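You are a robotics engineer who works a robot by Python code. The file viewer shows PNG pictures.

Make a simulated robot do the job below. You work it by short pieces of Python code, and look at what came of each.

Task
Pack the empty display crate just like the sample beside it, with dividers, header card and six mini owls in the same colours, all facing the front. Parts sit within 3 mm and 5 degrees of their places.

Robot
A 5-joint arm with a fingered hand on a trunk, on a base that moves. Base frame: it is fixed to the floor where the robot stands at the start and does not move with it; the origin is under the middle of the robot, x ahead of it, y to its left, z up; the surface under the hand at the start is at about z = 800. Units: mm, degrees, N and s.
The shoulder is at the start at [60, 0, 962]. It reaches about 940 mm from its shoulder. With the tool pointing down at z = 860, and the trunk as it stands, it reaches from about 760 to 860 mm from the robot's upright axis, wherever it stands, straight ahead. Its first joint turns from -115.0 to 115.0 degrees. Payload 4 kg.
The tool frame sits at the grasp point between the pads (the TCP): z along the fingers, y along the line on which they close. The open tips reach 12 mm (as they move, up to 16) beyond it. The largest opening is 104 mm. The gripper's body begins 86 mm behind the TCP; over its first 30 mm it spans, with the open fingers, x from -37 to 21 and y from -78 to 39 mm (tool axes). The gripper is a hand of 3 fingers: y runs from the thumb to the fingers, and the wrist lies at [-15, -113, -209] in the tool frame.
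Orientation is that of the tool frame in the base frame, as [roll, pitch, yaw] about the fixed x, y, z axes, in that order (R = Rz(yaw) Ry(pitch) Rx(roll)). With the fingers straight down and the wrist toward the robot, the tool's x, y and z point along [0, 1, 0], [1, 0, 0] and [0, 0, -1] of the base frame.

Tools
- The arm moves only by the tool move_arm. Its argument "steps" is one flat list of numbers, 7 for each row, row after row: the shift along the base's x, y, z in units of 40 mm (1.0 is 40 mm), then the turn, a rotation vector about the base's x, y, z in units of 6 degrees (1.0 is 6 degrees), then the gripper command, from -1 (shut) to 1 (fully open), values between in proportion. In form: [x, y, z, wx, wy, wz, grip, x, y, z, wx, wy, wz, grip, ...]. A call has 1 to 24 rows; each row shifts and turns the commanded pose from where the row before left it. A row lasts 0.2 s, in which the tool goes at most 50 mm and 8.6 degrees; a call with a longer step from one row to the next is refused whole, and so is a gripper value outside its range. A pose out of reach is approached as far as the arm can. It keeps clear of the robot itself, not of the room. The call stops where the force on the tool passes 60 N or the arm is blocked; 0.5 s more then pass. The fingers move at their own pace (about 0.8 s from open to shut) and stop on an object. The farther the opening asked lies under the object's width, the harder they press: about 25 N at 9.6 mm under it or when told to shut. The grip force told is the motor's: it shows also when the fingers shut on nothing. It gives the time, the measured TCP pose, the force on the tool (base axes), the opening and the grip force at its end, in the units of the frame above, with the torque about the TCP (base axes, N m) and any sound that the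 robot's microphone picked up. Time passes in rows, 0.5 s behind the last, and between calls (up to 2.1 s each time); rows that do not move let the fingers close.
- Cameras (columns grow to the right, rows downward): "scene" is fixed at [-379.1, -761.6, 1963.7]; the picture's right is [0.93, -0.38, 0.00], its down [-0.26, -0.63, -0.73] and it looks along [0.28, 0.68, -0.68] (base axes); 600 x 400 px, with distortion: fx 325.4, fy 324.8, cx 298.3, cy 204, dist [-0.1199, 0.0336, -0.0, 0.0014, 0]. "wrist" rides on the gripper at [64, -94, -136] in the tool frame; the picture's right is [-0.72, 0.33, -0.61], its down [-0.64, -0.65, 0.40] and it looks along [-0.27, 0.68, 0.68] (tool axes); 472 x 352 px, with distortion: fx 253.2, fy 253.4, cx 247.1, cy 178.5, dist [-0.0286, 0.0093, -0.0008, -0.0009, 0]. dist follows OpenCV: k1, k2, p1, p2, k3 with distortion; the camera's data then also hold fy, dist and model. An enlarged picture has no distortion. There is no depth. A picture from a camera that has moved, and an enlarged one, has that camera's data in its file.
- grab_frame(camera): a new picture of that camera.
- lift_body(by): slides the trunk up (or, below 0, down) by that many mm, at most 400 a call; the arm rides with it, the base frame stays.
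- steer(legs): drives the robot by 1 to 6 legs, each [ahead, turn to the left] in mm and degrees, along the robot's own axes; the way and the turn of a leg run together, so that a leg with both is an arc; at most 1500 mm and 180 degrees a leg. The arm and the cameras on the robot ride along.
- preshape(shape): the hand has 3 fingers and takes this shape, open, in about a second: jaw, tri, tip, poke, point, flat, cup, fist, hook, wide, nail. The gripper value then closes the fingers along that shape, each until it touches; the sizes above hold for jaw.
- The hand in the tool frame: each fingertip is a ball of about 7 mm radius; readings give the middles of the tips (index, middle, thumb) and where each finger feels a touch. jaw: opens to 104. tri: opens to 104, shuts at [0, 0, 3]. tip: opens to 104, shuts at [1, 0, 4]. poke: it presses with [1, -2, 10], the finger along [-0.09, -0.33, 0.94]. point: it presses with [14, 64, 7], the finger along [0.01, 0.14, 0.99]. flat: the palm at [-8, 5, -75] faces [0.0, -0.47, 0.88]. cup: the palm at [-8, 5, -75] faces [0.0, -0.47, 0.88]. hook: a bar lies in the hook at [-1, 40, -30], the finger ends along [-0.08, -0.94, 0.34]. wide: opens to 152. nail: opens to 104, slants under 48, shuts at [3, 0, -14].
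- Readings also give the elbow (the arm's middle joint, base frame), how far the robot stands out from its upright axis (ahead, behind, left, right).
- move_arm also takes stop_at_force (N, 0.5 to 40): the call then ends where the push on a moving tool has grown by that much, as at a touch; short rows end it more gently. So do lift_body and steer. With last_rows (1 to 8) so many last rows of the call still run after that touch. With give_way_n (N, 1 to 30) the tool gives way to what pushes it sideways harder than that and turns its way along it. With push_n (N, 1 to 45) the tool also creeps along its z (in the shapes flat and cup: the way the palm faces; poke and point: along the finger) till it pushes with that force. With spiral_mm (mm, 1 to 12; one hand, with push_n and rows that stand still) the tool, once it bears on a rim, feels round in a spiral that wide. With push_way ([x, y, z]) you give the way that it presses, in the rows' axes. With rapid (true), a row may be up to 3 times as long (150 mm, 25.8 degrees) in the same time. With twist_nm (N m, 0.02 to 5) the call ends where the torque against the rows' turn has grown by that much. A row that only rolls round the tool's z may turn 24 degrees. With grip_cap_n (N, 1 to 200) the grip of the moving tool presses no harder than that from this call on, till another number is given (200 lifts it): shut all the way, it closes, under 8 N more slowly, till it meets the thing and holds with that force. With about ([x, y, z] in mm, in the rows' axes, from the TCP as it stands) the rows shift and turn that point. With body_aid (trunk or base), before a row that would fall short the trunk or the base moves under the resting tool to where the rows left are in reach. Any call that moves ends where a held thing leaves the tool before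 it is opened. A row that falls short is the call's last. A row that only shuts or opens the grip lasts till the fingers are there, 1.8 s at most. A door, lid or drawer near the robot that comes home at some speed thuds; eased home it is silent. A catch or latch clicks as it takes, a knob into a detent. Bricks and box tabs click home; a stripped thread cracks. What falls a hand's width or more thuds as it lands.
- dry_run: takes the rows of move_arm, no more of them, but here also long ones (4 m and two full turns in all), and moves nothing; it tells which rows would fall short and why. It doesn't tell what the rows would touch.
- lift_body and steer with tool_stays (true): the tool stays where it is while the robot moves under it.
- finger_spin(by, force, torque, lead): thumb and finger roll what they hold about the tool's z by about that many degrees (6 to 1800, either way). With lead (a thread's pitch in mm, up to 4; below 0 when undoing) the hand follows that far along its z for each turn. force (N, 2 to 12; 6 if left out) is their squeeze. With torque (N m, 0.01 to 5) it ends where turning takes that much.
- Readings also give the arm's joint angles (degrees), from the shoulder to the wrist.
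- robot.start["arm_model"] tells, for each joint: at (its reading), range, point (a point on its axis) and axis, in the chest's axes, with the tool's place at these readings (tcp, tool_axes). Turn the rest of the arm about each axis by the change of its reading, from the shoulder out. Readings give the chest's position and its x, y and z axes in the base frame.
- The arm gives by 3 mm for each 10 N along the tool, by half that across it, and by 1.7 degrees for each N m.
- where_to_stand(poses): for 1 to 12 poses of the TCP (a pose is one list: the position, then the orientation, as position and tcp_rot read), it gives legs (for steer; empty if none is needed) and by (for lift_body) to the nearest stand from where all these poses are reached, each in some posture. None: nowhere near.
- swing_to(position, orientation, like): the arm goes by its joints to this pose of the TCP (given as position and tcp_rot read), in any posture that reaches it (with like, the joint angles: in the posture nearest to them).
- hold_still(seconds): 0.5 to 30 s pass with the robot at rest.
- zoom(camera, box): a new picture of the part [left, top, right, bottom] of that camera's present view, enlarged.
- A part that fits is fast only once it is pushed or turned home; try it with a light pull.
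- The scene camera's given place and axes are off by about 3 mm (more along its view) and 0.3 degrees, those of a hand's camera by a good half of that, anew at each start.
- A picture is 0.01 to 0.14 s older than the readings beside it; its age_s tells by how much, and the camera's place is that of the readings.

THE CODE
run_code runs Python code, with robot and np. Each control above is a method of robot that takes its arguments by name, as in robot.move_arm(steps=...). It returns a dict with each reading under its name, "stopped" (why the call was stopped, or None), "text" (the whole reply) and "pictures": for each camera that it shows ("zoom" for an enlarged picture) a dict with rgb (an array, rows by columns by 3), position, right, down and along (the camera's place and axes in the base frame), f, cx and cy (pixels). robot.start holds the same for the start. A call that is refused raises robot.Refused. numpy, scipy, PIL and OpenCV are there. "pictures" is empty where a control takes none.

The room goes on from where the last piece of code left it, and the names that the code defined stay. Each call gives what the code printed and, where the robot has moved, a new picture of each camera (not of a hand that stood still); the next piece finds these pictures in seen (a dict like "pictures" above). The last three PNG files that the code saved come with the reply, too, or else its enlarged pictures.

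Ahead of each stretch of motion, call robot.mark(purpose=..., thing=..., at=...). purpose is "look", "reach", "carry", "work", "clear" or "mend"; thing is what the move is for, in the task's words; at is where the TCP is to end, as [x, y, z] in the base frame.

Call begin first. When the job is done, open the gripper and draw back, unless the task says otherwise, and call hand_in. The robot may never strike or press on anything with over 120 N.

Request:
begin()

```text
The code runs in /workdir/runs/start0.
time_s: 0.0
position: [581.4, -342.8, 1018.9]
tcp_rot: [180.0, 0.3, 55.5]
wrist_force: [0.9, -0.2, 0.0]
torque: [0.0, 0.01, 0.0]
gripper_width: 103.4
grip_force: 0.1
shape: jaw
fingertips: [[7.1, 57.5, 3.3], [-10.6, 59.3, 3.9], [-0.8, -58.8, 1.9]]
joint angles: [34.7, 20.8, 0.0, 81.2, 0.0, 41.0, -0.3]
elbow: [187.3, -88.3, 1265.5]
trunk travel left (down, up): [-475.0, 515.0]
robot x, y, heading: [-1.3, -1.1, -0.1]
stands out: [644.0, 286.0, 326.0, 402.0]
chest position: [-0.3, -0.1, 962.8]
chest axes: [[1.0, 0.0, 0.0], [0.0, 1.0, 0.0], [0.0, 0.0, 1.0]]
at 0 s; pictures: scene, wrist
```

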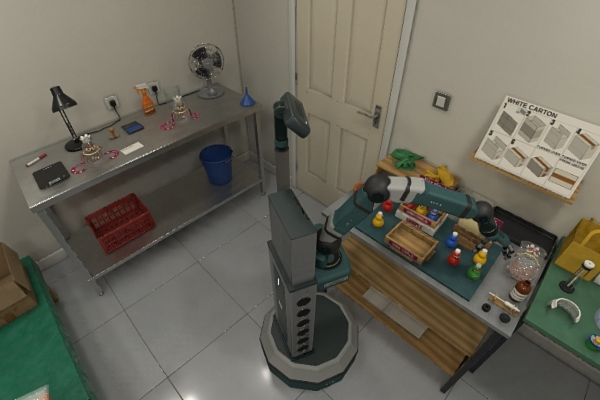

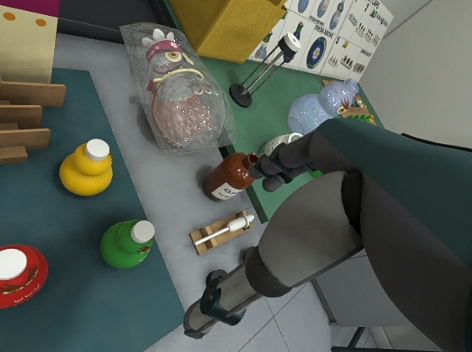

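```python
from PIL import Image
import cv2, json
print(robot.start.keys())
print(robot.start['arm_model'])
for k,v in robot.start['pictures'].items():
    print(k,{a:b for a,b in v.items() if a!='rgb'})
z1=robot.zoom(camera='scene',box=[350,170,530,310])
z2=robot.zoom(camera='scene',box=[365,190,455,270])
z3=robot.zoom(camera='scene',box=[430,205,520,290])
print({a:b for a,b in z1['pictures']['zoom'].items() if a!='rgb'}, z1['pictures']['zoom']['rgb'].shape)
```

```text
dict_keys(['stopped', 'text', 'time_s', 'position', 'tcp_rot', 'wrist_force', 'torque', 'gripper_width', 'grip_force', 'shape', 'fingertips', 'joint angles', 'elbow', 'trunk travel left (down, up)', 'robot x, y, heading', 'stands out', 'chest position', 'chest axes', 'pictures', 'arm_model'])
{'at': [34.74, 20.78, 0.0, 81.24, 0.0, 40.97, -0.29], 'range': [[-112.0, 112.0], [-18.0, 155.0], [0.0, 0.0], [2.0, 147.0], [0.0, 0.0], [-115.0, 115.0], [-172.0, 172.0]], 'point': [[60.0, 0.0, -99.9], [60.0, 0.0, 0.1], [89.7, -20.6, 95.3], [187.6, -88.5, 304.1], [285.2, -156.2, 317.0], [479.1, -290.6, 266.8], [513.7, -314.6, 210.9]], 'axis': [[0.0, 0.0, -1.0], [0.5698, 0.8218, 0.0], [0.0, 0.0, 0.0], [0.5698, 0.8218, 0.0], [0.0, 0.0, 0.0], [0.5698, 0.8218, 0.0], [0.4947, -0.343, -0.7986]], 'slides': [False, False, False, False, False, False, False], 'tcp': [580.8, -343.0, 57.5], 'tool_axes': [[0.5665, 0.8241, -0.0031], [0.8241, -0.5665, 0.0001], [-0.0016, -0.0026, -1.0]]}
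scene {'position': array([-379.1, -761.6, 1963.7]), 'right': array([ 0.9262, -0.377 ,  0.    ]), 'down': array([-0.2572, -0.6319, -0.7312]), 'along': array([ 0.2756,  0.6772, -0.6822]), 'f': 325.4, 'cx': 298.3, 'cy': 204.0, 'fy': 324.8, 'dist': array([-0.1199,  0.0336, -0.    ,  0.0014,  0.    ]), 'model': 'radial', 'age_s': 0.037}
wrist {'position': array([ 539.2, -235.6, 1154.5]), 'right': array([-0.1379, -0.7757,  0.6159]), 'down': array([-0.9022, -0.1582, -0.4012]), 'along': array([ 0.4086, -0.6109, -0.6781]), 'f': 253.2, 'cx': 247.1, 'cy': 178.5, 'fy': 253.4, 'dist': array([-0.0286,  0.0093, -0.0008, -0.0009,  0.    ]), 'model': 'radial', 'age_s': 0.037}
{'position': array([-379.1, -761.6, 1963.7]), 'right': array([ 0.9262, -0.377 ,  0.    ]), 'down': array([-0.2572, -0.6319, -0.7312]), 'along': array([ 0.2756,  0.6772, -0.6822]), 'f': 860.2, 'cx': -95.8, 'cy': 95.2, 'age_s': 0.037} (396, 600, 3)
at 0 s; pictures: 002_zoom.png, 003_zoom.png, 004_zoom.png
```

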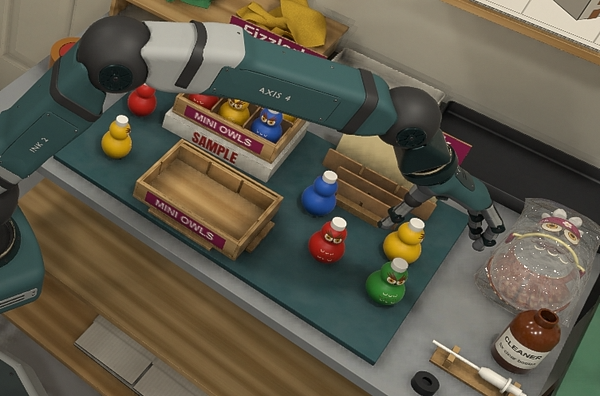

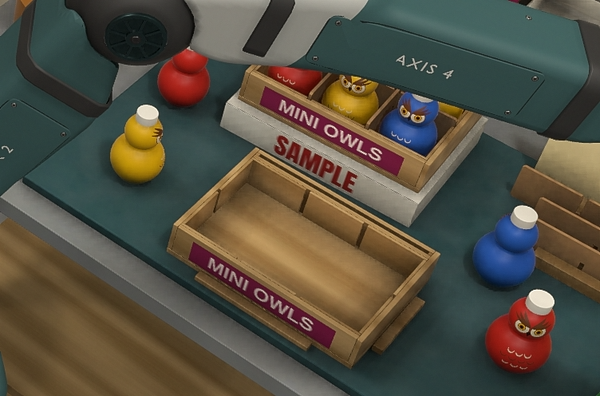

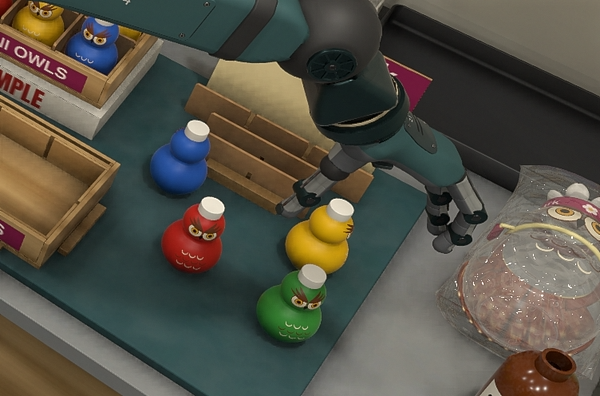

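```python
import os
print(os.getcwd(), os.listdir('.'))
def Z(cam,box,name=None):
    r=robot.zoom(camera=cam,box=box); p=r['pictures']['zoom']
    if name: Image.fromarray(p['rgb']).save(name)
    return p
a=Z('wrist',[0,0,160,180])
b=Z('wrist',[0,120,180,320])
c=Z('scene',[480,80,600,210])
print(robot.start['text'])
```

```text
/workdir/runs/start0 ['now.json', '.link', '.new', '.mark', '.shown', 'printed.txt', 'pics']
time_s: 0.0
position: [581.4, -342.8, 1018.9]
tcp_rot: [180.0, 0.3, 55.5]
wrist_force: [0.9, -0.2, 0.0]
torque: [0.0, 0.01, 0.0]
gripper_width: 103.4
grip_force: 0.1
shape: jaw
fingertips: [[7.1, 57.5, 3.3], [-10.6, 59.3, 3.9], [-0.8, -58.8, 1.9]]
joint angles: [34.7, 20.8, 0.0, 81.2, 0.0, 41.0, -0.3]
elbow: [187.3, -88.3, 1265.5]
trunk travel left (down, up): [-475.0, 515.0]
robot x, y, heading: [-1.3, -1.1, -0.1]
stands out: [644.0, 286.0, 326.0, 402.0]
chest position: [-0.3, -0.1, 962.8]
chest axes: [[1.0, 0.0, 0.0], [0.0, 1.0, 0.0], [0.0, 0.0, 1.0]]
at 0 s; pictures: 005_zoom.png, 006_zoom.png, 007_zoom.png
```

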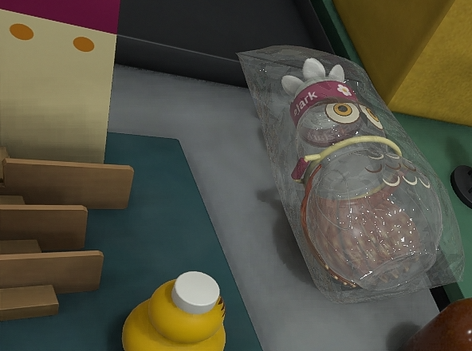

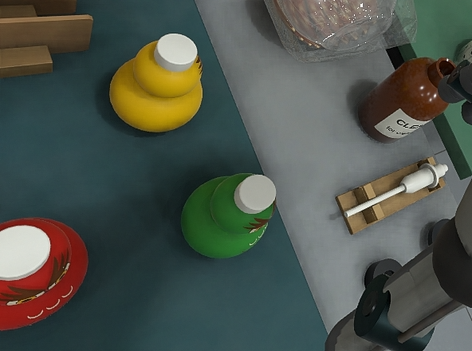

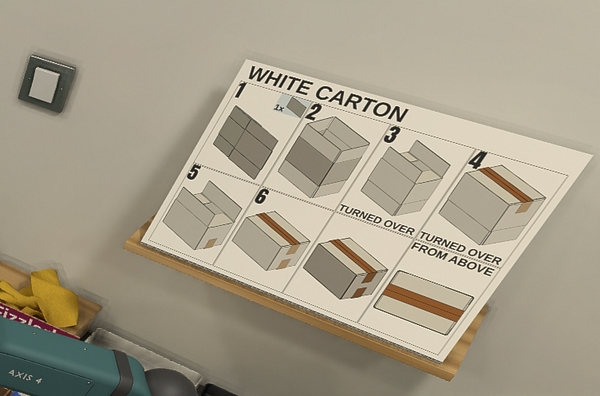

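```python
from scipy.spatial.transform import Rotation as Rot
np.set_printoptions(precision=1,suppress=True,linewidth=150)
def ray(p,u,v):
    f=p['f']; fy=p.get('fy',f)
    if 'dist' in p:
        K=np.array([[f,0,p['cx']],[0,fy,p['cy']],[0,0,1.]])
        x,y=cv2.undistortPointsIter(np.array([[[u,v]]],float),K,np.array(p['dist'],float),None,None,(3,50,1e-9))[0,0]
    else:
        x=(u-p['cx'])/f; y=(v-p['cy'])/fy
    d=x*np.array(p['right'])+y*np.array(p['down'])+np.array(p['along'])
    return np.array(p['position'],float), d/np.linalg.norm(d)
def atz(p,u,v,z):
    o,d=ray(p,u,v); return o+d*(z-o[2])/d[2]
def proj(p,X):
    X=np.atleast_2d(np.array(X,float))-np.array(p['position'])
    c=np.stack([X@p['right'],X@p['down'],X@p['along']],1)
    x=c[:,0]/c[:,2]; y=c[:,1]/c[:,2]
    if 'dist' in p:
        k1,k2,p1,p2,k3=p['dist']; r2=x*x+y*y; s=1+k1*r2+k2*r2**2+k3*r2**3
        x,y=x*s+2*p1*x*y+p2*(r2+2*x*x), y*s+p1*(r2+2*y*y)+2*p2*x*y
    return np.stack([x*p['f']+p['cx'],y*p.get('fy',p['f'])+p['cy']],1)
def tri(*obs):
    A=np.zeros((3,3));b=np.zeros(3);R=[]
    for p,u,v in obs:
        o,d=ray(p,u,v); M=np.eye(3)-np.outer(d,d); A+=M;b+=M@o;R.append((M,o))
    X=np.linalg.solve(A,b); return X,[round(float(np.linalg.norm(M@(X-o))),2) for M,o in R]
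S1=z1['pictures']['zoom'];S2=z2['pictures']['zoom'];S3=z3['pictures']['zoom']
W0=robot.start['pictures']['wrist']
print('yellow cap',tri((S3,341,207),(b,177,49)))
print('green cap',tri((S3,313,273),(b,257,191)))
print('red cap',tri((S3,212,205),(b,20,249)))
print('mat corner',tri((S3,427,197),(a,178,138)))
for n,(p,u,v) in dict(blue=(S3,197,128),yel2=(S2,147,112)).items(): print(n,atz(p,u,v,880))
for uv in [(173,224),(256,148),(440,254),(357,338)]: print('crate top',atz(S2,*uv,845))
for uv in [(167,250),(350,368)]: print('crate bot',atz(S2,*uv,805))
for uv in [(220,125),(407,229)]: print('plinth bot',atz(S2,*uv,803))
for uv in [(22,182)]: print('mat',atz(S2,*uv,803))
print(atz(S1,373,362,803))
```

```text
yellow cap (array([ 703., -271.,  881.]), [1.19, 1.19])
green cap (array([ 613.5, -321.6,  885.8]), [0.3, 0.3])
red cap (array([ 585.5, -222.1,  883.4]), [1.35, 1.35])
mat corner (array([ 886.4, -255.3,  796.6]), [4.97, 4.97])
blue [ 646.4 -137.9  880. ]
yel2 [396.6 109.  880. ]
crate top [361.5  -1.9 845. ]
crate top [494.3  52.4 845. ]
crate top [ 571.4 -127.4  845. ]
crate top [ 437.7 -177.6  845. ]
crate bot [364.  -1. 805.]
crate bot [ 439.7 -181.8  805. ]
plinth bot [512.1 125.3 803. ]
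plinth bot [598.6 -65.6 803. ]
mat [279.3 132.2 803. ]
[ 515.5 -409.5  803. ]
at 0 s; pictures: none, as the robot has not moved
```

```python
def crop(p,box,s,name,grid=True):
    im=p['rgb'] if isinstance(p,dict) else p
    l,t,r,b=box
    c=cv2.resize(im[t:b,l:r],None,fx=s,fy=s,interpolation=cv2.INTER_CUBIC)
    if grid:
        st=10 if (r-l)<=130 else 20 if (r-l)<=260 else 50
        for x in range((l//st+1)*st,r,st):
            X=int((x-l+.5)*s); cv2.line(c,(X,0),(X,8),(255,255,0),1); cv2.putText(c,str(x),(X-12,20),0,0.38,(255,255,0),1)
        for y in range((t//st+1)*st,b,st):
            Y=int((y-t+.5)*s); cv2.line(c,(0,Y),(8,Y),(255,255,0),1); cv2.putText(c,str(y),(10,Y+4),0,0.38,(255,255,0),1)
    Image.fromarray(c).save(name)
crop(S3,[160,40,450,240],3.5,'a.png')
crop(S2,[150,130,460,380],3.2,'b.png')
crop(S2,[140,30,510,240],2.8,'c.png')
print(S2['f'],S3['f'])
```

```text
1559.9 1423.9
at 0 s; pictures: a.png, b.png, c.png
```

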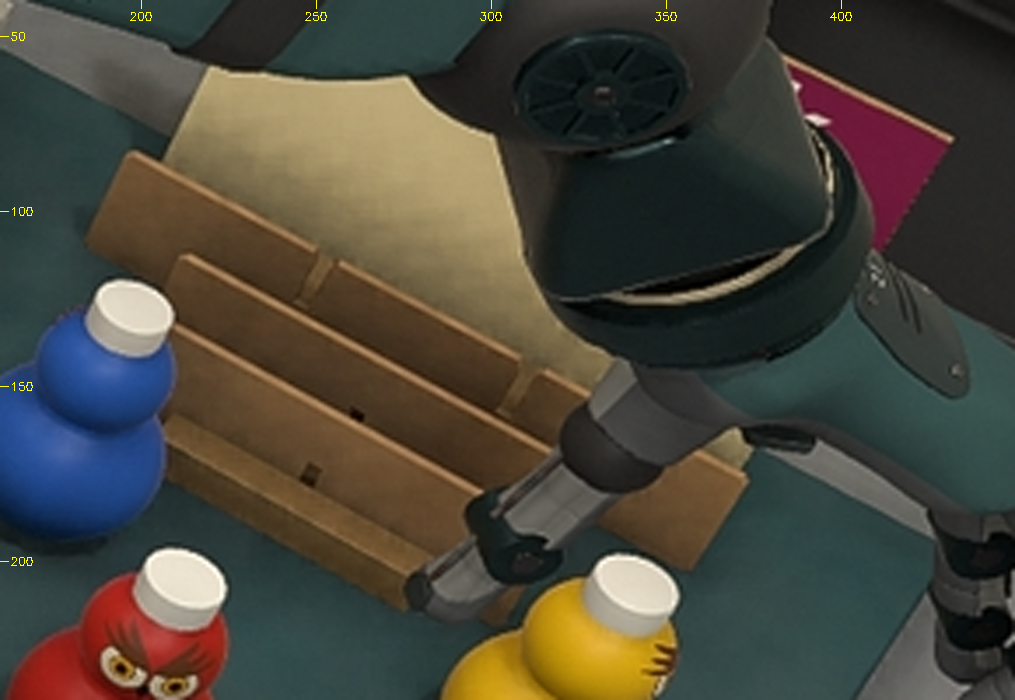

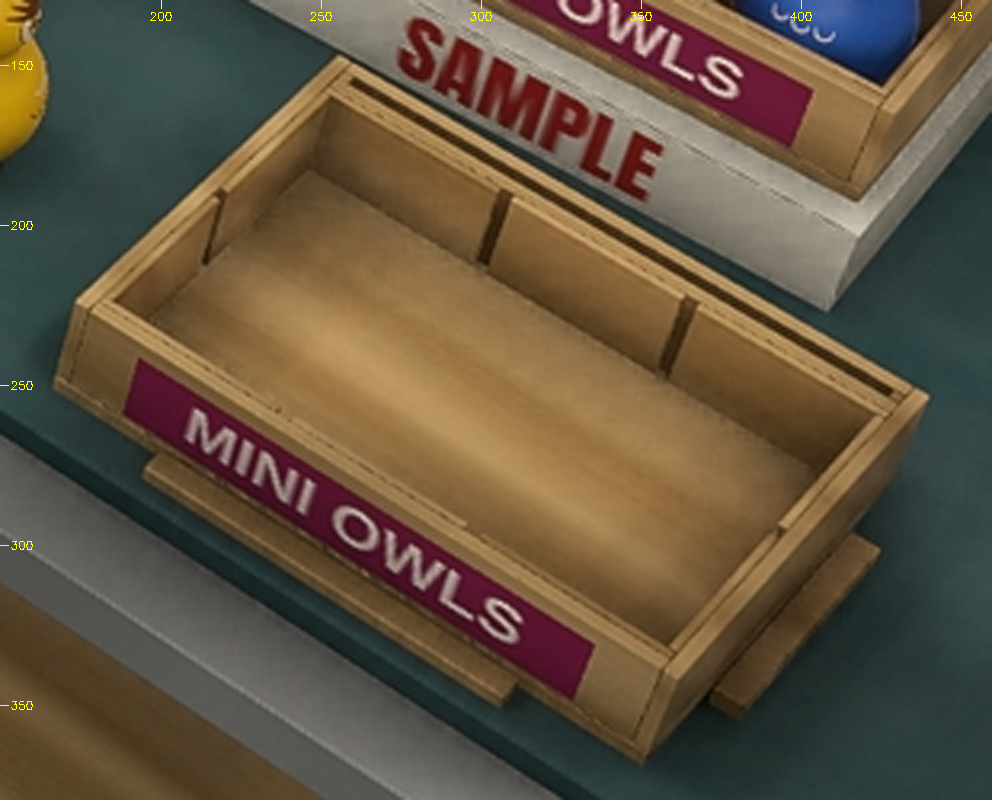

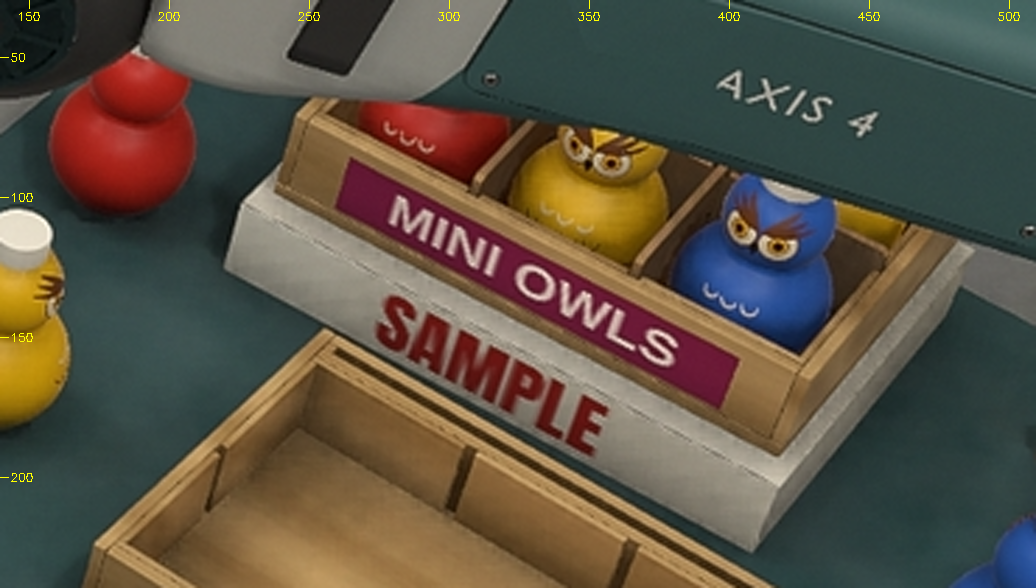

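```python
print('long TR',tri((S3,373.2,176),(a,133,168)))
print('long BR',tri((S3,357.5,202),(a,127,208)))
for zz in (835,840,845):
    print(zz,'long',atz(S3,197.5,83,zz),atz(S3,373.2,176,zz),'mid',atz(S3,212.5,112,zz),atz(a,87,207,zz),'front',atz(a,103,253,zz))
print('card right edge', atz(a,105,163,835),atz(a,116,35,900))
# arm model
AM=robot.start['arm_model']
JI=[0,1,3,5,6]
q0=np.array(AM['at'])[JI]; PT=np.array(AM['point'])[JI]; AX=np.array(AM['axis'])[JI]; AX/=np.linalg.norm(AX,axis=1)[:,None]
RNG=np.array(AM['range'])[JI]
T0=np.array(AM['tcp']); R0=Rot.from_matrix(np.array(AM['tool_axes']).T).as_matrix()
def fk(q,pts=False):
    R=np.eye(3);t=np.zeros(3);P=[]
    for i in range(5):
        P.append(R@PT[i]+t)
        Ri=Rot.from_rotvec(AX[i]*np.radians(q[i]-q0[i])).as_matrix()
        t=R@(PT[i]-Ri@PT[i])+t; R=R@Ri
    if pts: return R@T0+t,R@R0,P
    return R@T0+t,R@R0
p,R,P=fk([0,20.78,81.24,40.97,0],True)
print(p,P); print(np.round(R,3).tolist())
print('roll axis in tool',(R0.T@AX[4]).round(4).tolist(),'pt',R0.T@(PT[4]-T0),'wrist',R0.T@(PT[3]-T0))
```

```text
long TR (array([ 812.6, -231.4,  834.5]), [2.04, 2.04])
long BR (array([ 811.3, -232.6,  793.4]), [0.95, 0.95])
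835 long [736.  -60.6 835. ] [ 809.3 -231.7  835. ] mid [ 720.5 -100.3  835. ] [ 773.5 -214.1  835. ] front [ 743.2 -226.4  835. ]
840 long [731.1 -63.7 840. ] [ 804. -234.  840.] mid [ 715.6 -103.2  840. ] [ 769.9 -214.5  840. ] front [ 740.  -226.6  840. ]
845 long [726.1 -66.8 845. ] [ 798.7 -236.4  845. ] mid [ 710.8 -106.1  845. ] [ 766.2 -214.8  845. ] front [ 736.8 -226.7  845. ]
card right edge [ 811.6 -217.4  835. ] [ 852.8 -212.3  900. ]
[683.5  15.1  57.5] [array([ 60. ,   0. , -99.9]), array([60. ,  0. ,  0.1]), array([215.3,  -0. , 304.1]), array([570. ,   0. , 266.8]), array([612.1,   0. , 210.9])]
[[-0.0, 1.0, 0.0], [1.0, 0.0, -0.0], [-0.0, 0.0, -1.0]]
roll axis in tool [0.0, 0.6018, 0.7986] pt [ -15.1  -71.4 -153.4] wrist [ -15.1 -113.5 -209.3]
at 0 s; pictures: none, as the robot has not moved
```

```python
def plane(p,uv1,uv2):
    o,d1=ray(p,*uv1);_,d2=ray(p,*uv2);n=np.cross(d1,d2);return o,n/np.linalg.norm(n)
def hit(p,u,v,pl):
    o,d=ray(p,u,v);return o+d*((pl[0]-o)@pl[1])/(d@pl[1])
pl=plane(a,(105,163),(119.5,0))
print('card TR',hit(S3,432.3,79.4,pl),'card low',hit(S3,374,170,pl))
TH=np.radians(23.5)
eD=np.array([np.cos(TH),np.sin(TH),0]); eL=np.array([-np.sin(TH),np.cos(TH),0])
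def dl(X): return np.array([X@eD,X@eL,X[2]])
print('card',dl(hit(S3,432.3,79.4,pl)),dl(hit(S3,374,170,pl)))
for n,X in dict(longL=atz(S3,197.5,83,835),longR=atz(S3,373.2,176,835),midL=atz(S3,212.5,112,835),midR=atz(a,87,207,835),frR=atz(a,103,253,835),lR=atz(a,133,168,835)).items(): print(n,dl(X))
def bb(x,y): return (150+x/3.2-.5,130+y/3.2-.5)
for zz in (835,840,845):
  print(zz,[dl(atz(S2,*bb(*uv),zz)) for uv in [(76,303),(339,56),(930,397),(671,664)]])
for zz in (795,800):
  print(zz,[dl(atz(S2,*bb(*uv),zz)) for uv in [(54,383),(645,764)]])
print('mat',dl(atz(S2,22,182,800)),dl(atz(S1,373,362,800)),dl(atz(S3,427,197,800)))
for uv in [(322,212),(467,309),(508,338),(556,240)]: print('table',dl(atz(robot.start['pictures']['scene'],*uv,795)))
def rpy(R): return Rot.from_matrix(R).as_euler('xyz',degrees=True)
for P in ([466,-64,850],[466,-64,950],[600,0,850],[770,-150,840]):
    az=np.degrees(np.arctan2(P[1],P[0]-60))-np.degrees(np.arcsin(15.1/np.hypot(P[1],P[0]-60)))
    r=robot.where_to_stand(poses=[list(P)+[180,0,90+az]]); print(P,r['text'])
```

```text
card TR [ 845.7 -212.2  944.7] card low [ 840.1 -215.3  812.6]
card [ 690.9 -531.8  944.7] [ 684.6 -532.5  812.6]
longL [ 650.8 -349.   835. ]
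longR [ 649.8 -535.1  835. ]
midL [ 620.8 -379.3  835. ]
midR [ 624.  -504.8  835. ]
frR [ 591.3 -504.   835. ]
lR [ 654.7 -537.7  835. ]
835 [array([ 339.5, -142.6,  835. ]), array([ 485.1, -144.4,  835. ]), array([ 483.9, -342.7,  835. ]), array([ 341.8, -336.4,  835. ])]
840 [array([ 335.1, -144.4,  840. ]), array([ 480.1, -146.2,  840. ]), array([ 478.8, -343.6,  840. ]), array([ 337.4, -337.3,  840. ])]
845 [array([ 330.7, -146.2,  845. ]), array([ 475., -148.,  845.]), array([ 473.8, -344.5,  845. ]), array([ 333. , -338.3,  845. ])]
795 [array([ 342.3, -141.6,  795. ]), array([ 339.6, -341.1,  795. ])]
800 [array([ 338.1, -143.3,  800. ]), array([ 335.4, -342. ,  800. ])]
mat [311.3  11.3 800. ] [ 311.9 -581.2  800. ] [ 700.2 -585.4  800. ]
table [286.1 199.3 795. ]
table [ 274.7 -592.7  795. ]
table [ 265.9 -768.3  795. ]
table [ 955.9 -778.3  795. ]
[466, -64, 850] legs: []
by: 0.0
[466, -64, 950] legs: []
by: 0.0
[600, 0, 850] legs: []
by: 0.0
[770, -150, 840] legs: []
by: 100.0
at 0 s; pictures: scene, wrist
```

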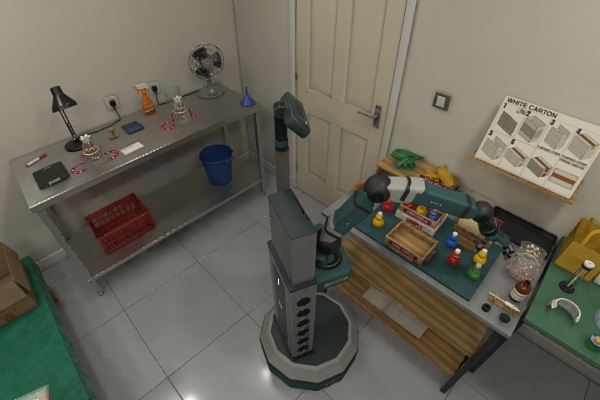

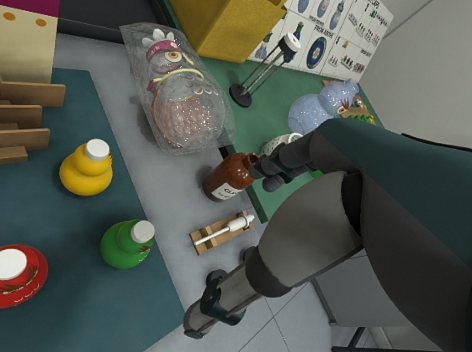

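```python
def pose(r):
    return np.array(r['position'],float),Rot.from_euler('xyz',r['tcp_rot'],degrees=True).as_matrix()
def overlay(p,lines,box,s,name,pts=None):
    l,t,r,b=box
    c=cv2.resize(p['rgb'][t:b,l:r],None,fx=s,fy=s,interpolation=cv2.INTER_CUBIC)
    for L in lines:
        col=(255,255,0)
        if isinstance(L,tuple): L,col=L
        uv=(proj(p,L)-[l,t]+.5)*s-.5
        cv2.polylines(c,[np.round(uv*16).astype(np.int32)],False,col,1,cv2.LINE_AA,4)
    if pts is not None:
        for X in pts:
            uv=(proj(p,X)[0]-[l,t]+.5)*s-.5
            cv2.circle(c,tuple(np.round(uv*16).astype(int).tolist()),40,(255,0,255),1,cv2.LINE_AA,4)
    Image.fromarray(c).save(name)
H=Z('scene',[465,205,525,270])
p0,R0m=pose(robot.start)
T=lambda v:(R0m@np.array(v,float).T).T+p0
lines=[T([[-11,y,20],[-11,y,-140]]) for y in (0,20,40,60,80)]+[T([[-11,0,z],[-11,80,z]]) for z in range(0,-141,-20)]
overlay(H,lines,[100,0,560,396],2.4,'a.png',[T(f) for f in robot.start['fingertips']])
SC=robot.start['pictures']['scene']
print(H['f'])
G=Z('scene',[230,250,480,400],'b.png')
for uv in [(444,391),(462,376)]: print(dl(atz(SC,*uv,0)))
```

```text
1863.5
[ 315.9 -755.8    0. ]
[ 464.4 -796.     0. ]
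at 0 s; pictures: a.png, b.png
```

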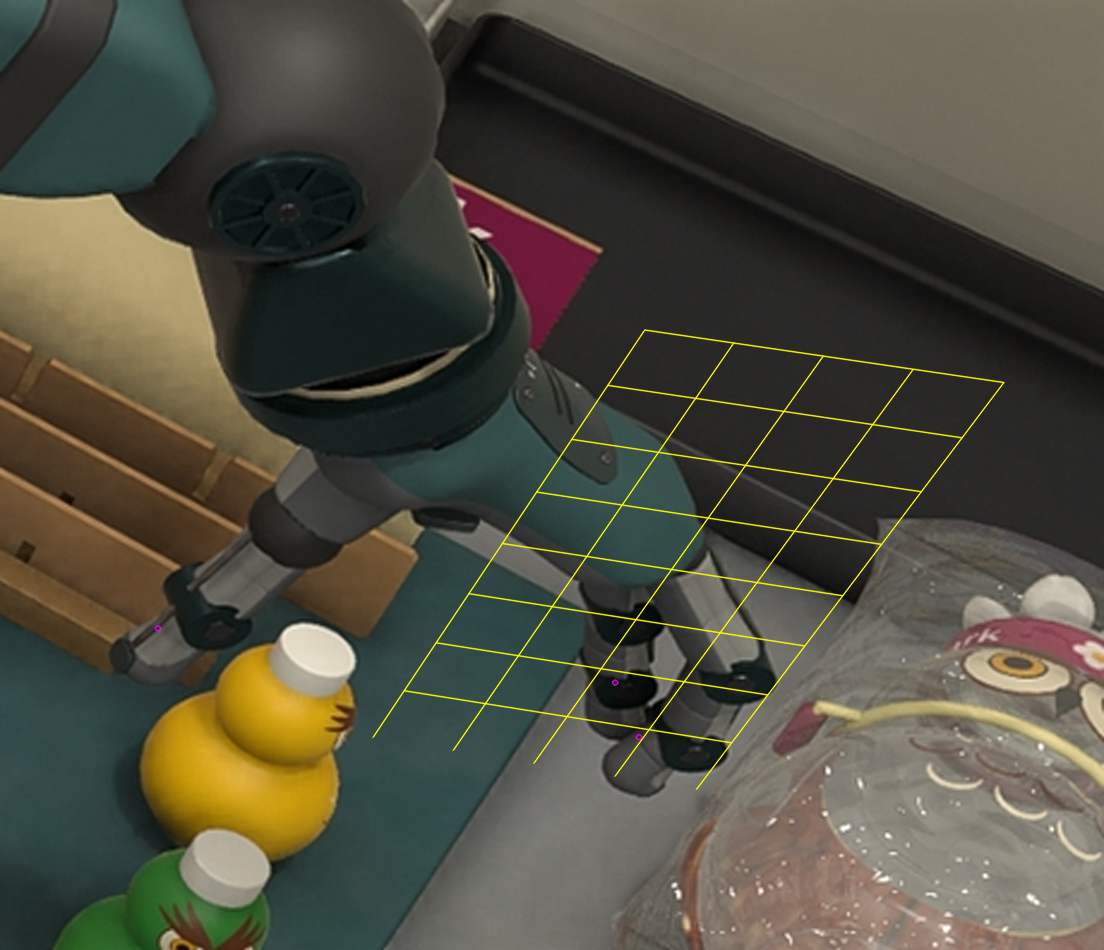

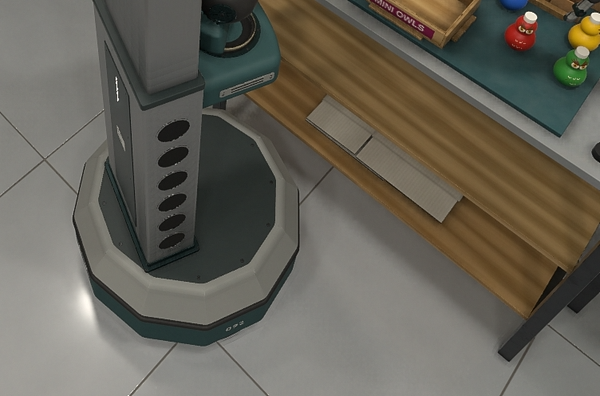

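```python
G1=Z('scene',[230,80,390,260],'a.png')
G2=Z('scene',[440,210,600,400],'b.png')
Wf=Z('wrist',[160,110,400,352],'c.png')
print(proj(Wf,T(robot.start['fingertips'])), proj(H,T(robot.start['fingertips'])))
print(open('now.json').read()[:600] if False else '')
```

```text
[[196.6  85.7]
 [217.6 103.1]
 [118.8 292. ]] [[355.8 283.9]
 [365.8 306.7]
 [165.3 261.4]]
at 0 s; pictures: a.png, b.png, c.png
```

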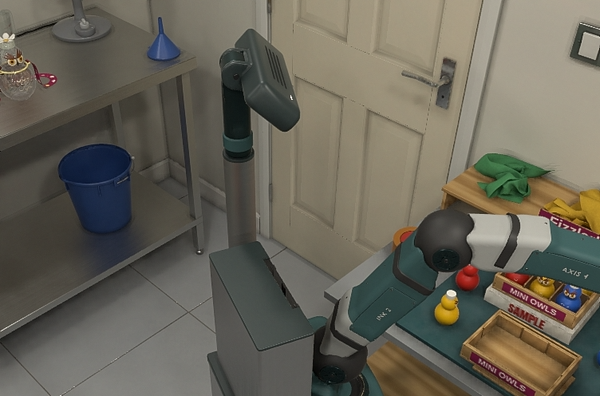

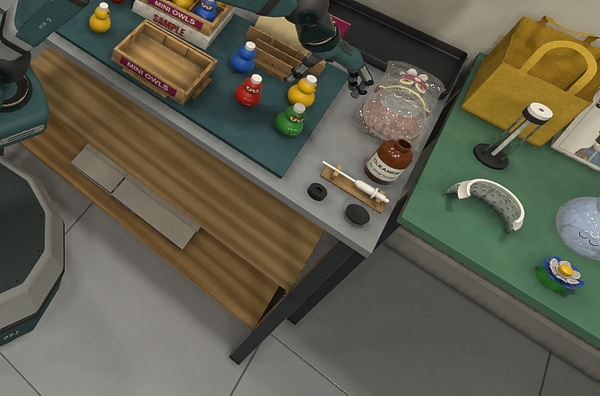

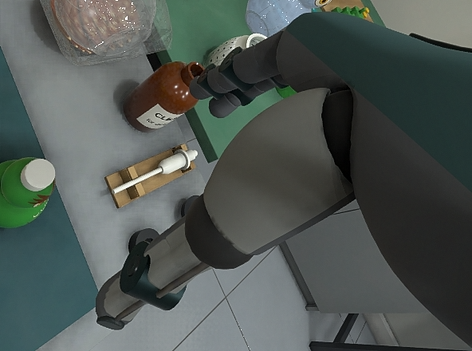

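```python
from scipy.optimize import least_squares
SCOR=dict(w=np.zeros(3),t=np.zeros(3))
def sc(p):
    q=dict(p);R=Rot.from_rotvec(SCOR['w']).as_matrix()
    for k in('right','down','along'): q[k]=R@np.array(p[k])
    q['position']=np.array(p['position'])+SCOR['t'];return q
tips=T(robot.start['fingertips'])
pairs=[((S3,341,207),(b,177,49)),((S3,313,273),(b,257,191)),((S3,212,205),(b,20,249)),((S3,427,197),(a,178,138)),((S3,373.2,176),(a,133,168)),((S3,357.5,202),(a,127,208))]
def res(x):
    SCOR['w']=x[:3]*1e-3;SCOR['t']=x[3:6]
    r=list((proj(sc(H),tips[1])[0]-[363.7,320.8])/1.5)+list((proj(sc(H),tips[2])[0]-[160.4,275])/2.5)
    for (s,u,v),w in pairs:
        o1,d1=ray(sc(s),u,v);o2,d2=ray(*w);n=np.cross(d1,d2);r.append((o2-o1)@n/np.linalg.norm(n)/2)
    return np.r_[r,x[:3]/5,x[3:]/3]
s=least_squares(res,np.zeros(6));print(s.x,res(s.x))
for (s_,u,v),w in pairs:
    X,e=tri((sc(s_),u,v),w);print(dl(X),e)
pl=plane(a,(105,163),(119.5,0))
print('card',dl(hit(sc(S3),432.3,79.4,pl)),dl(hit(sc(S3),374,170,pl)))
for zz in (840,845):
  print(zz,[dl(atz(sc(S2),*bb(*uv),zz)) for uv in [(76,303),(339,56),(930,397),(671,664)]])
  for n,X in dict(longL=atz(sc(S3),197.5,83,zz),longR=atz(sc(S3),373.2,176,zz),midL=atz(sc(S3),212.5,112,zz),midR=atz(a,87,207,zz),frR=atz(a,103,253,zz),lR=atz(a,133,168,zz)).items(): print(n,dl(X))
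for zz in (800,805):
  print(zz,[dl(atz(sc(S2),*bb(*uv),zz)) for uv in [(54,383),(645,764)]])
print('mat',dl(atz(sc(S2),22,182,803)),dl(atz(sc(S1),373,362,803)),dl(atz(sc(S3),427,197,803)))
print('table',dl(atz(sc(G2),370,254,800)),dl(atz(sc(G1),325,291,800)),'leg',dl(atz(sc(G2),235,364,0)),dl(atz(sc(G2),293,324,0)))
for zz in (600,700,750): print('green',dl(atz(sc(G2),398,220,zz)),dl(atz(sc(G2),599,345,zz)))
for n,(p,u,v) in dict(blue=(S3,197,128),yel2=(S2,147,112)).items(): print(n,dl(atz(sc(p),u,v,887)))
```

```text
[ 3.2 -3.7  2.2  1.1  0.1  1.2] [ 0.2 -0.1  1.2 -0.1  0.5  0.6  0.1 -1.3  0.7  1.2  0.6 -0.7  0.4  0.4  0.   0.4]
[ 529.1 -524.   898.5] [0.49, 0.49]
[ 433.1 -535.3  898.5] [0.59, 0.59]
[ 445.6 -435.6  898.5] [0.11, 0.11]
[ 698.1 -581.3  816.3] [1.3, 1.3]
[ 637.7 -530.8  857.3] [0.72, 0.72]
[ 636.1 -531.4  817.8] [1.18, 1.18]
card [ 680.6 -528.   964.3] [ 673.8 -528.4  834.6]
840 [array([ 346.1, -138.7,  840. ]), array([ 492.6, -139.8,  840. ]), array([ 491.5, -338.6,  840. ]), array([ 348.6, -332.7,  840. ])]
longL [ 659.6 -344.4  840. ]
longR [ 658.7 -531.   840. ]
midL [ 629.4 -374.8  840. ]
midR [ 620.5 -503.7  840. ]
frR [ 588.3 -502.9  840. ]
lR [ 650.7 -536.   840. ]
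845 [array([ 341.7, -140.5,  845. ]), array([ 487.5, -141.7,  845. ]), array([ 486.4, -339.5,  845. ]), array([ 344.1, -333.7,  845. ])]
longL [ 653.8 -345.3  845. ]
longR [ 652.9 -531.   845. ]
midL [ 623.7 -375.6  845. ]
midR [ 617.  -502.5  845. ]
frR [ 585.3 -501.7  845. ]
lR [ 646.7 -534.3  845. ]
800 [array([ 349.1, -137.5,  800. ]), array([ 346.6, -337.4,  800. ])]
805 [array([ 344.8, -139.3,  805. ]), array([ 342.3, -338.3,  805. ])]
mat [319.4  16.4 803. ] [ 320.7 -577.8  803. ] [ 711.9 -581.2  803. ]
table [ 280.7 -769.   800. ] [291.9 203.7 800. ] leg [ 311.9 -751.4    0. ] [ 534.4 -827.3    0. ]
green [ 572.3 -827.   600. ] [  569.5 -1201.5   600. ]
green [ 482.7 -806.6  700. ] [  480.1 -1153.6   700. ]
green [ 437.9 -796.3  750. ] [  435.4 -1129.6   750. ]
blue [ 543.4 -380.4  887. ]
yel2 [412.  -54.7 887. ]
at 0 s; pictures: none, as the robot has not moved
```

```python
from scipy.optimize import brentq
TH=np.radians(23.3)
eD=np.array([np.cos(TH),np.sin(TH),0]); eL=np.array([-np.sin(TH),np.cos(TH),0]); eZ=np.array([0,0,1.])
MT=np.stack([eD,eL,eZ],1)
def dl(X): return np.array(X,float)@MT
def ld(X): return np.array(X,float)@MT.T
RAX=R0.T@AX[4]; WR=R0.T@(PT[3]-T0)
def rv(ax,deg): return Rot.from_rotvec(np.array(ax,float)/np.linalg.norm(ax)*np.radians(deg)).as_matrix()
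def Rtool(az,beta,alpha=0):
    "az: closing direction in table frame; beta>0 leans the hand to its +x side; alpha>0 leans it to the thumb side"
    A=TH+np.radians(az); y=np.array([np.cos(A),np.sin(A),0]); x=np.array([-np.sin(A),np.cos(A),0]); z=-eZ
    R=np.stack([x,y,z],1)
    return rv(x,-alpha)@rv(y,-beta)@R
def Jof(r):
    return np.array(r['chest position'])+60*np.array(r['chest axes'][0])
def Jof(r):
    x,y,h=r['robot x, y, heading'];c=np.array(r['chest position']);h=np.radians(h)
    return c+60*np.array([np.cos(h),np.sin(h),0])
def cons(P,R,J):
    W=P+R@WR-J; r=R@RAX; n=np.array([-W[1],W[0],0]);n/=np.linalg.norm(n); return r@n
def beta_for(P,az,J,alpha=0): return brentq(lambda b_:cons(P,Rtool(az,b_,alpha),J),-75,75)
def az_for(P,beta,J,az0,alpha=0,w=40): return brentq(lambda a_:cons(P,Rtool(a_,beta,alpha),J),az0-w,az0+w)
J0=Jof(robot.start);print(dl(J0), dl(Rtool(0,30)[:,2]*100))
for Jd in ([55,-24],[48,36],[40,70]):
  J=ld(Jd+[962])
  for nm,Pp,Pq in (('card',[683,-440,950],[478,-240,950]),('long',[648,-440,845],[412,-240,845])):
    for s_ in (0,-20):
        P1=ld(Pp)+s_*eL;P2=ld(Pq)+s_*eL
        b2=beta_for(P2,0,J);print(Jd,nm,s_,round(beta_for(P1,0,J),1),round(b2,1),'yaw mismatch',round(az_for(P1,b2,J,0),1))
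```

```text
[ 54.8 -23.8 962.8] [  0.  -50.  -86.6]
[55, -24] card 0 28.8 21.8 yaw mismatch -6.8
[55, -24] card -20 30.2 23.8 yaw mismatch -6.0
[55, -24] long 0 30.5 25.5 yaw mismatch -4.5
[55, -24] long -20 32.1 27.9 yaw mismatch -3.5
[48, 36] card 0 32.8 27.4 yaw mismatch -4.6
[48, 36] card -20 34.3 29.4 yaw mismatch -4.0
[48, 36] long 0 34.8 32.2 yaw mismatch -2.0
[48, 36] long -20 36.5 34.7 yaw mismatch -1.3
[40, 70] card 0 34.9 30.3 yaw mismatch -3.6
[40, 70] card -20 36.5 32.4 yaw mismatch -3.0
[40, 70] long 0 37.1 35.7 yaw mismatch -1.0
[40, 70] long -20 38.8 38.2 yaw mismatch -0.3
at 0 s; pictures: none, as the robot has not moved
```

```python
from scipy.spatial.transform import Slerp
ST=dict(last=robot.start,P=None,R=None,g=1.0)
ST['P'],ST['R']=pose(robot.start)
LOG=[]
def project(P,R,J):
    for _ in range(8):
        W=P+R@WR-J; r=R@RAX; n=np.array([-W[1],W[0],0]);n/=np.linalg.norm(n); c=r@n
        if abs(c)<1e-6: break
        ax=np.cross(r,n);ax/=np.linalg.norm(ax)
        d=(cons(P,Rot.from_rotvec(ax*1e-4).as_matrix()@R,J)-c)/1e-4
        R=Rot.from_rotvec(-ax*c/d).as_matrix()@R
    return R
def G(mm): return float(np.clip(mm/52-1,-1,1))
def plan(keys,step=30,astep=5,smooth=0,ease=True,J=None,hold=0):
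    "keys: list of (P,R,g) in the base frame"
    J=Jof(ST['last']) if J is None else J
    K=[(ST['P'],ST['R'],ST['g'])]+[(np.array(P,float),R,g) for P,R,g in keys]
    s=[0]
    for A,B in zip(K,K[1:]):
        s.append(s[-1]+max(np.linalg.norm(B[0]-A[0])/step,np.degrees(Rot.from_matrix(B[1]@A[1].T).magnitude())/astep,1e-3))
    s=np.array(s);sl=Slerp(s,Rot.from_matrix([k[1] for k in K]))
    Ps=np.array([k[0] for k in K]);gs=np.array([k[2] for k in K])
    n=int(np.ceil(s[-1]))
    if ease and n>=3:
        n+=1;w=np.ones(n);w[0]=w[-1]=.5
    else: w=np.ones(max(n,1))
    u=np.cumsum(w)/w.sum()*s[-1];u[-1]=s[-1]
    out=[]
    for t in u:
        h=min(smooth,t,s[-1]-t);tt=t+np.linspace(-h,h,7)
        P=np.array([np.interp(tt,s,Ps[:,i]).mean() for i in range(3)])
        out.append((P,project(P,sl(min(t,s[-1])).as_matrix(),J),float(np.interp(t,s,gs))))
    out+= [out[-1]]*hold
    return out
def rows(path):
    P,R=ST['P'],ST['R'];o=[]
    for P2,R2,g in path:
        o+=list((P2-P)/40)+list(np.degrees(Rot.from_matrix(R2@R.T).as_rotvec())/6)+[g];P,R=P2,R2
    return [float(x) for x in o]
def show(r):
    P,R=pose(r);y=dl(R[:,1]);z=dl(R[:,2])
    az=np.degrees(np.arctan2(y[1],y[0]));al=np.degrees(np.arcsin(y[2]));xh=np.array([-y[1],y[0],0])/np.hypot(y[0],y[1]);be=-np.degrees(np.arcsin(z@xh))
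    print('t',r['time_s'],'stop:',r['stopped'],'DLz',dl(P),'az %.1f beta %.1f alpha %.1f'%(az,be,al),'F',dl(r['wrist_force']),'Tq',r['torque'],'w',r['gripper_width'],'gf',r['grip_force'])
    print('   err',dl(P-ST['P']),np.degrees(dl(Rot.from_matrix(R@ST['R'].T).as_rotvec())),'tips',r['fingertips'],'q',r['joint angles'])
    known=('time_s','position','tcp_rot','wrist_force','torque','gripper_width','grip_force','shape','fingertips','joint angles','elbow','trunk travel','robot x','stands out','chest')
    for l in r['text'].split('\n'):
        if not l.startswith(known): print('   >',l)
def go(path,**kw):
    r=None
    for i in range(0,len(path),24):
        part=path[i:i+24]
        r=robot.move_arm(steps=rows(part),**kw)
        ST['last']=r;LOG.append(r);ST['P'],ST['R'],ST['g']=part[-1]
        show(r)
        if r['stopped']:
            ST['P'],ST['R']=pose(r);break
    return r
def dry(path): print(robot.dry_run(steps=rows(path[:24]))['text'])
def mark(p,t,P): robot.mark(purpose=p,thing=t,at=[round(float(x),1) for x in P])
P1=ld([570,-455,1020]);R1=Rtool(az_for(P1,24,J0,0),24)
path=plan([(P1,R1,G(22))]);print(len(path),az_for(P1,24,J0,0));dry(path)
mark('reach','header card',ld([683,-450,950]))
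r=go(path);print(r['pictures'].keys())
```

```text
12 -10.811171439700585
every row is in reach
fingertips at the last pose, as now bent (base frame): [[759.0, -176.0, 1015.0], [763.0, -191.0, 1021.0], [645.0, -206.0, 1019.0]]
t 2.9 stop: None DLz [ 569.2 -453.9 1021.3] az -10.7 beta 23.9 alpha -0.3 F [-0.1  0.7  0.2] Tq [0.02, 0.02, 0.01] w 25.6 gf 0.0
   err [-0.8  1.1  1.3] [0.1 0.3 0.1] tips [[6.1, 17.9, 4.0], [-11.1, 19.5, 4.2], [0.8, -20.7, 3.3]] q [15.9, 25.9, 0.0, 75.3, 0.0, 35.9, -36.5]
   > joints allow a turn about the tool's z of: [0.0, 0.0]
dict_keys([])
at 3 s; pictures: scene, wrist
```

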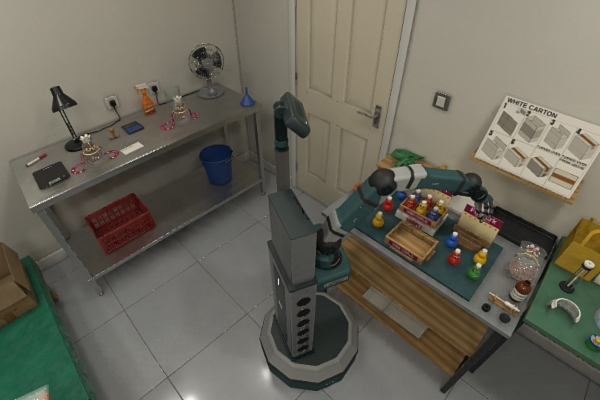

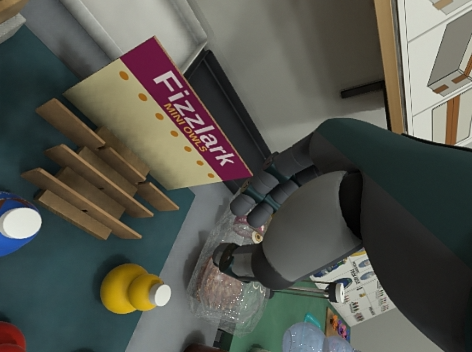

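```python
r1=r
W1=seen['wrist'];SC1=seen['scene']
A1=Z('wrist',[10,80,200,250])
A2=Z('wrist',[50,20,270,200])
A3=Z('scene',[385,180,460,240])
A4=Z('scene',[445,175,515,255])
crop(A1,[0,0,472,352],2.3,'a.png');crop(A2,[0,0,472,352],2.3,'b.png');crop(A3,[50,0,550,396],2.2,'c.png')
```

```text
at 3 s; pictures: a.png, b.png, c.png
```

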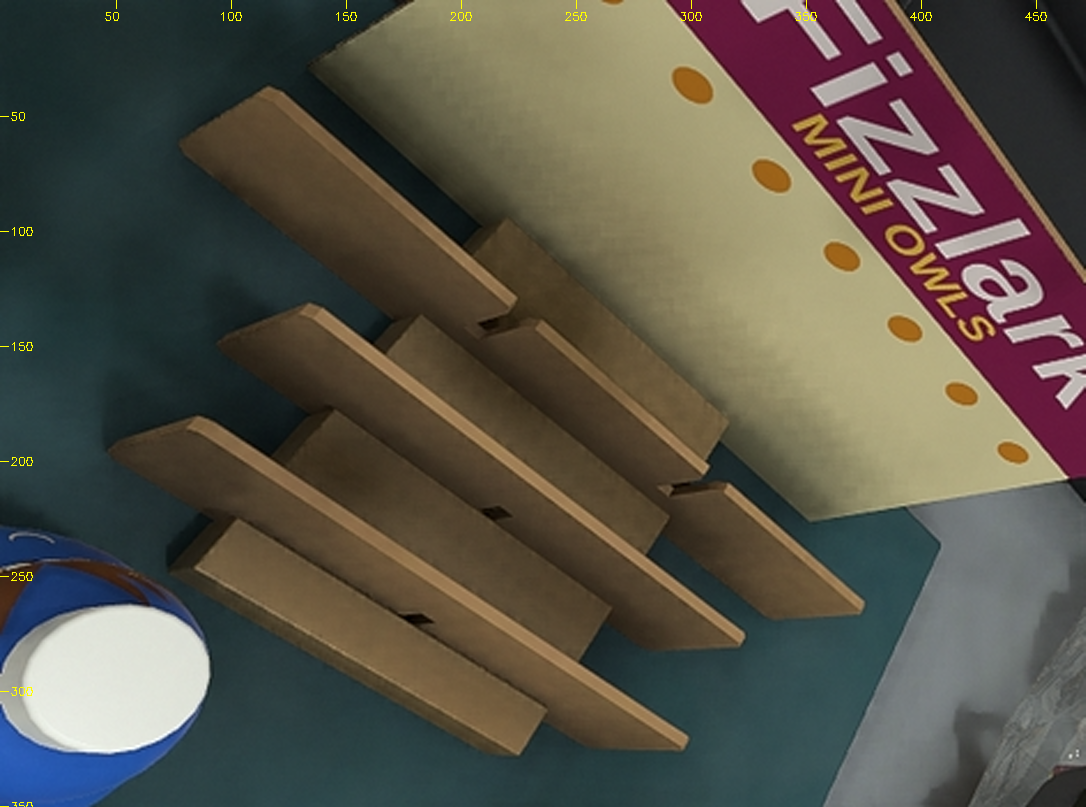

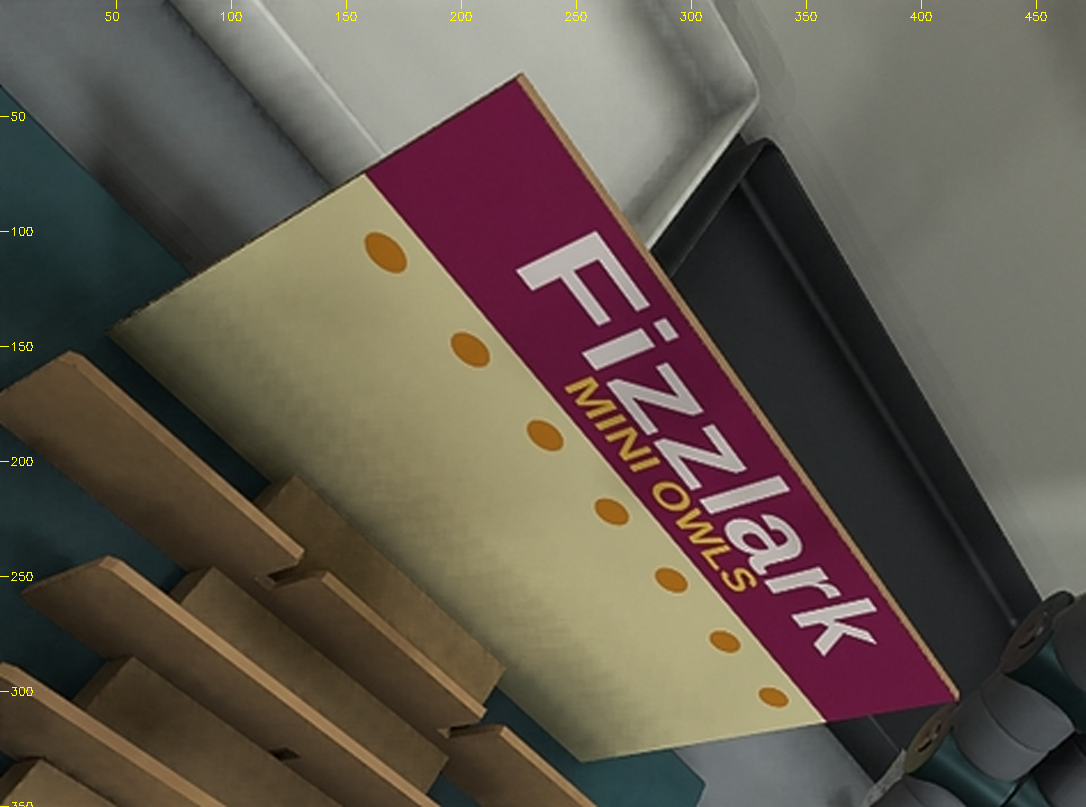

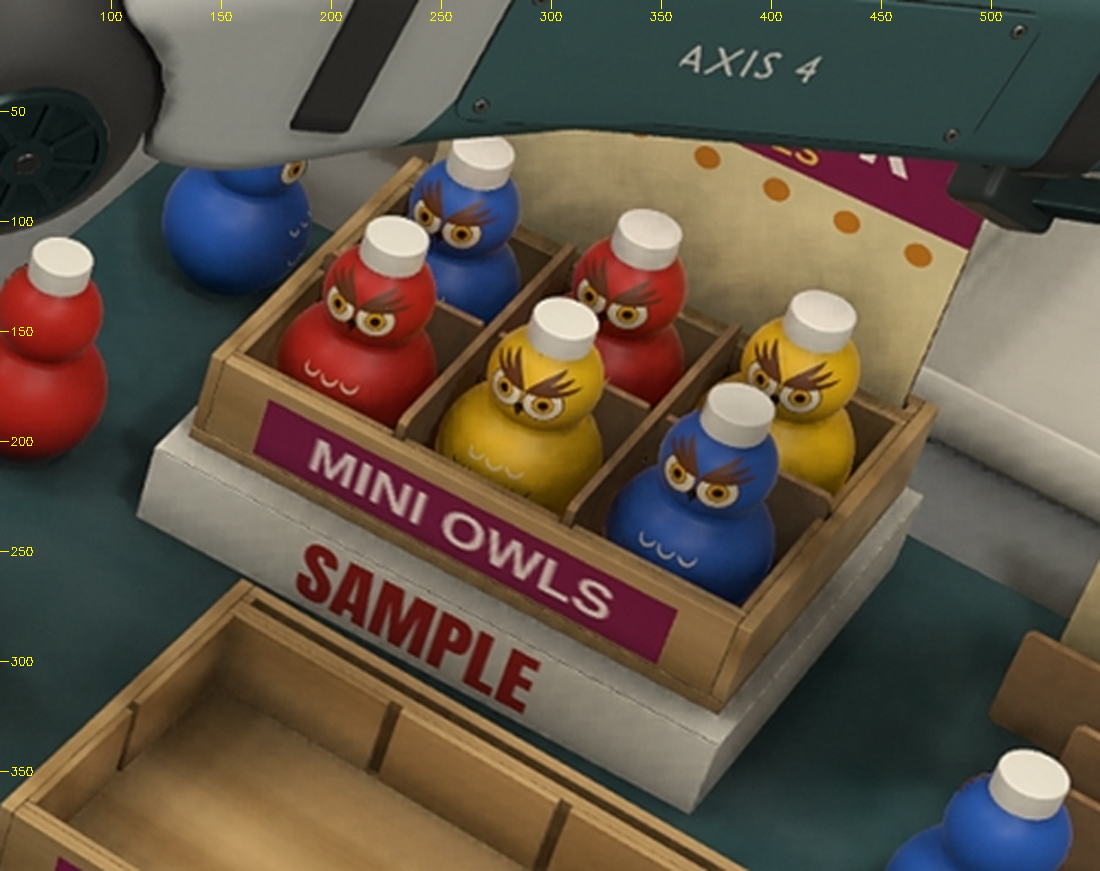

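```python
crop(A4,[100,0,500,396],2.6,'a.png');crop(a,[0,0,240,330],3.2,'b.png')
A5=Z('scene',[455,165,505,225])
P_,R_=pose(r1);T1=lambda v:(R_@np.array(v,float).T).T+P_
lines=[T1([[-11,y,20],[-11,y,-100]]) for y in (0,20,40,60)]+[T1([[-11,0,z],[-11,60,z]]) for z in range(0,-101,-20)]
overlay(sc(A5),lines,[100,0,500,396],2.6,'c.png',[T1(f) for f in r1['fingertips']])
```

```text
at 3 s; pictures: a.png, b.png, c.png
```

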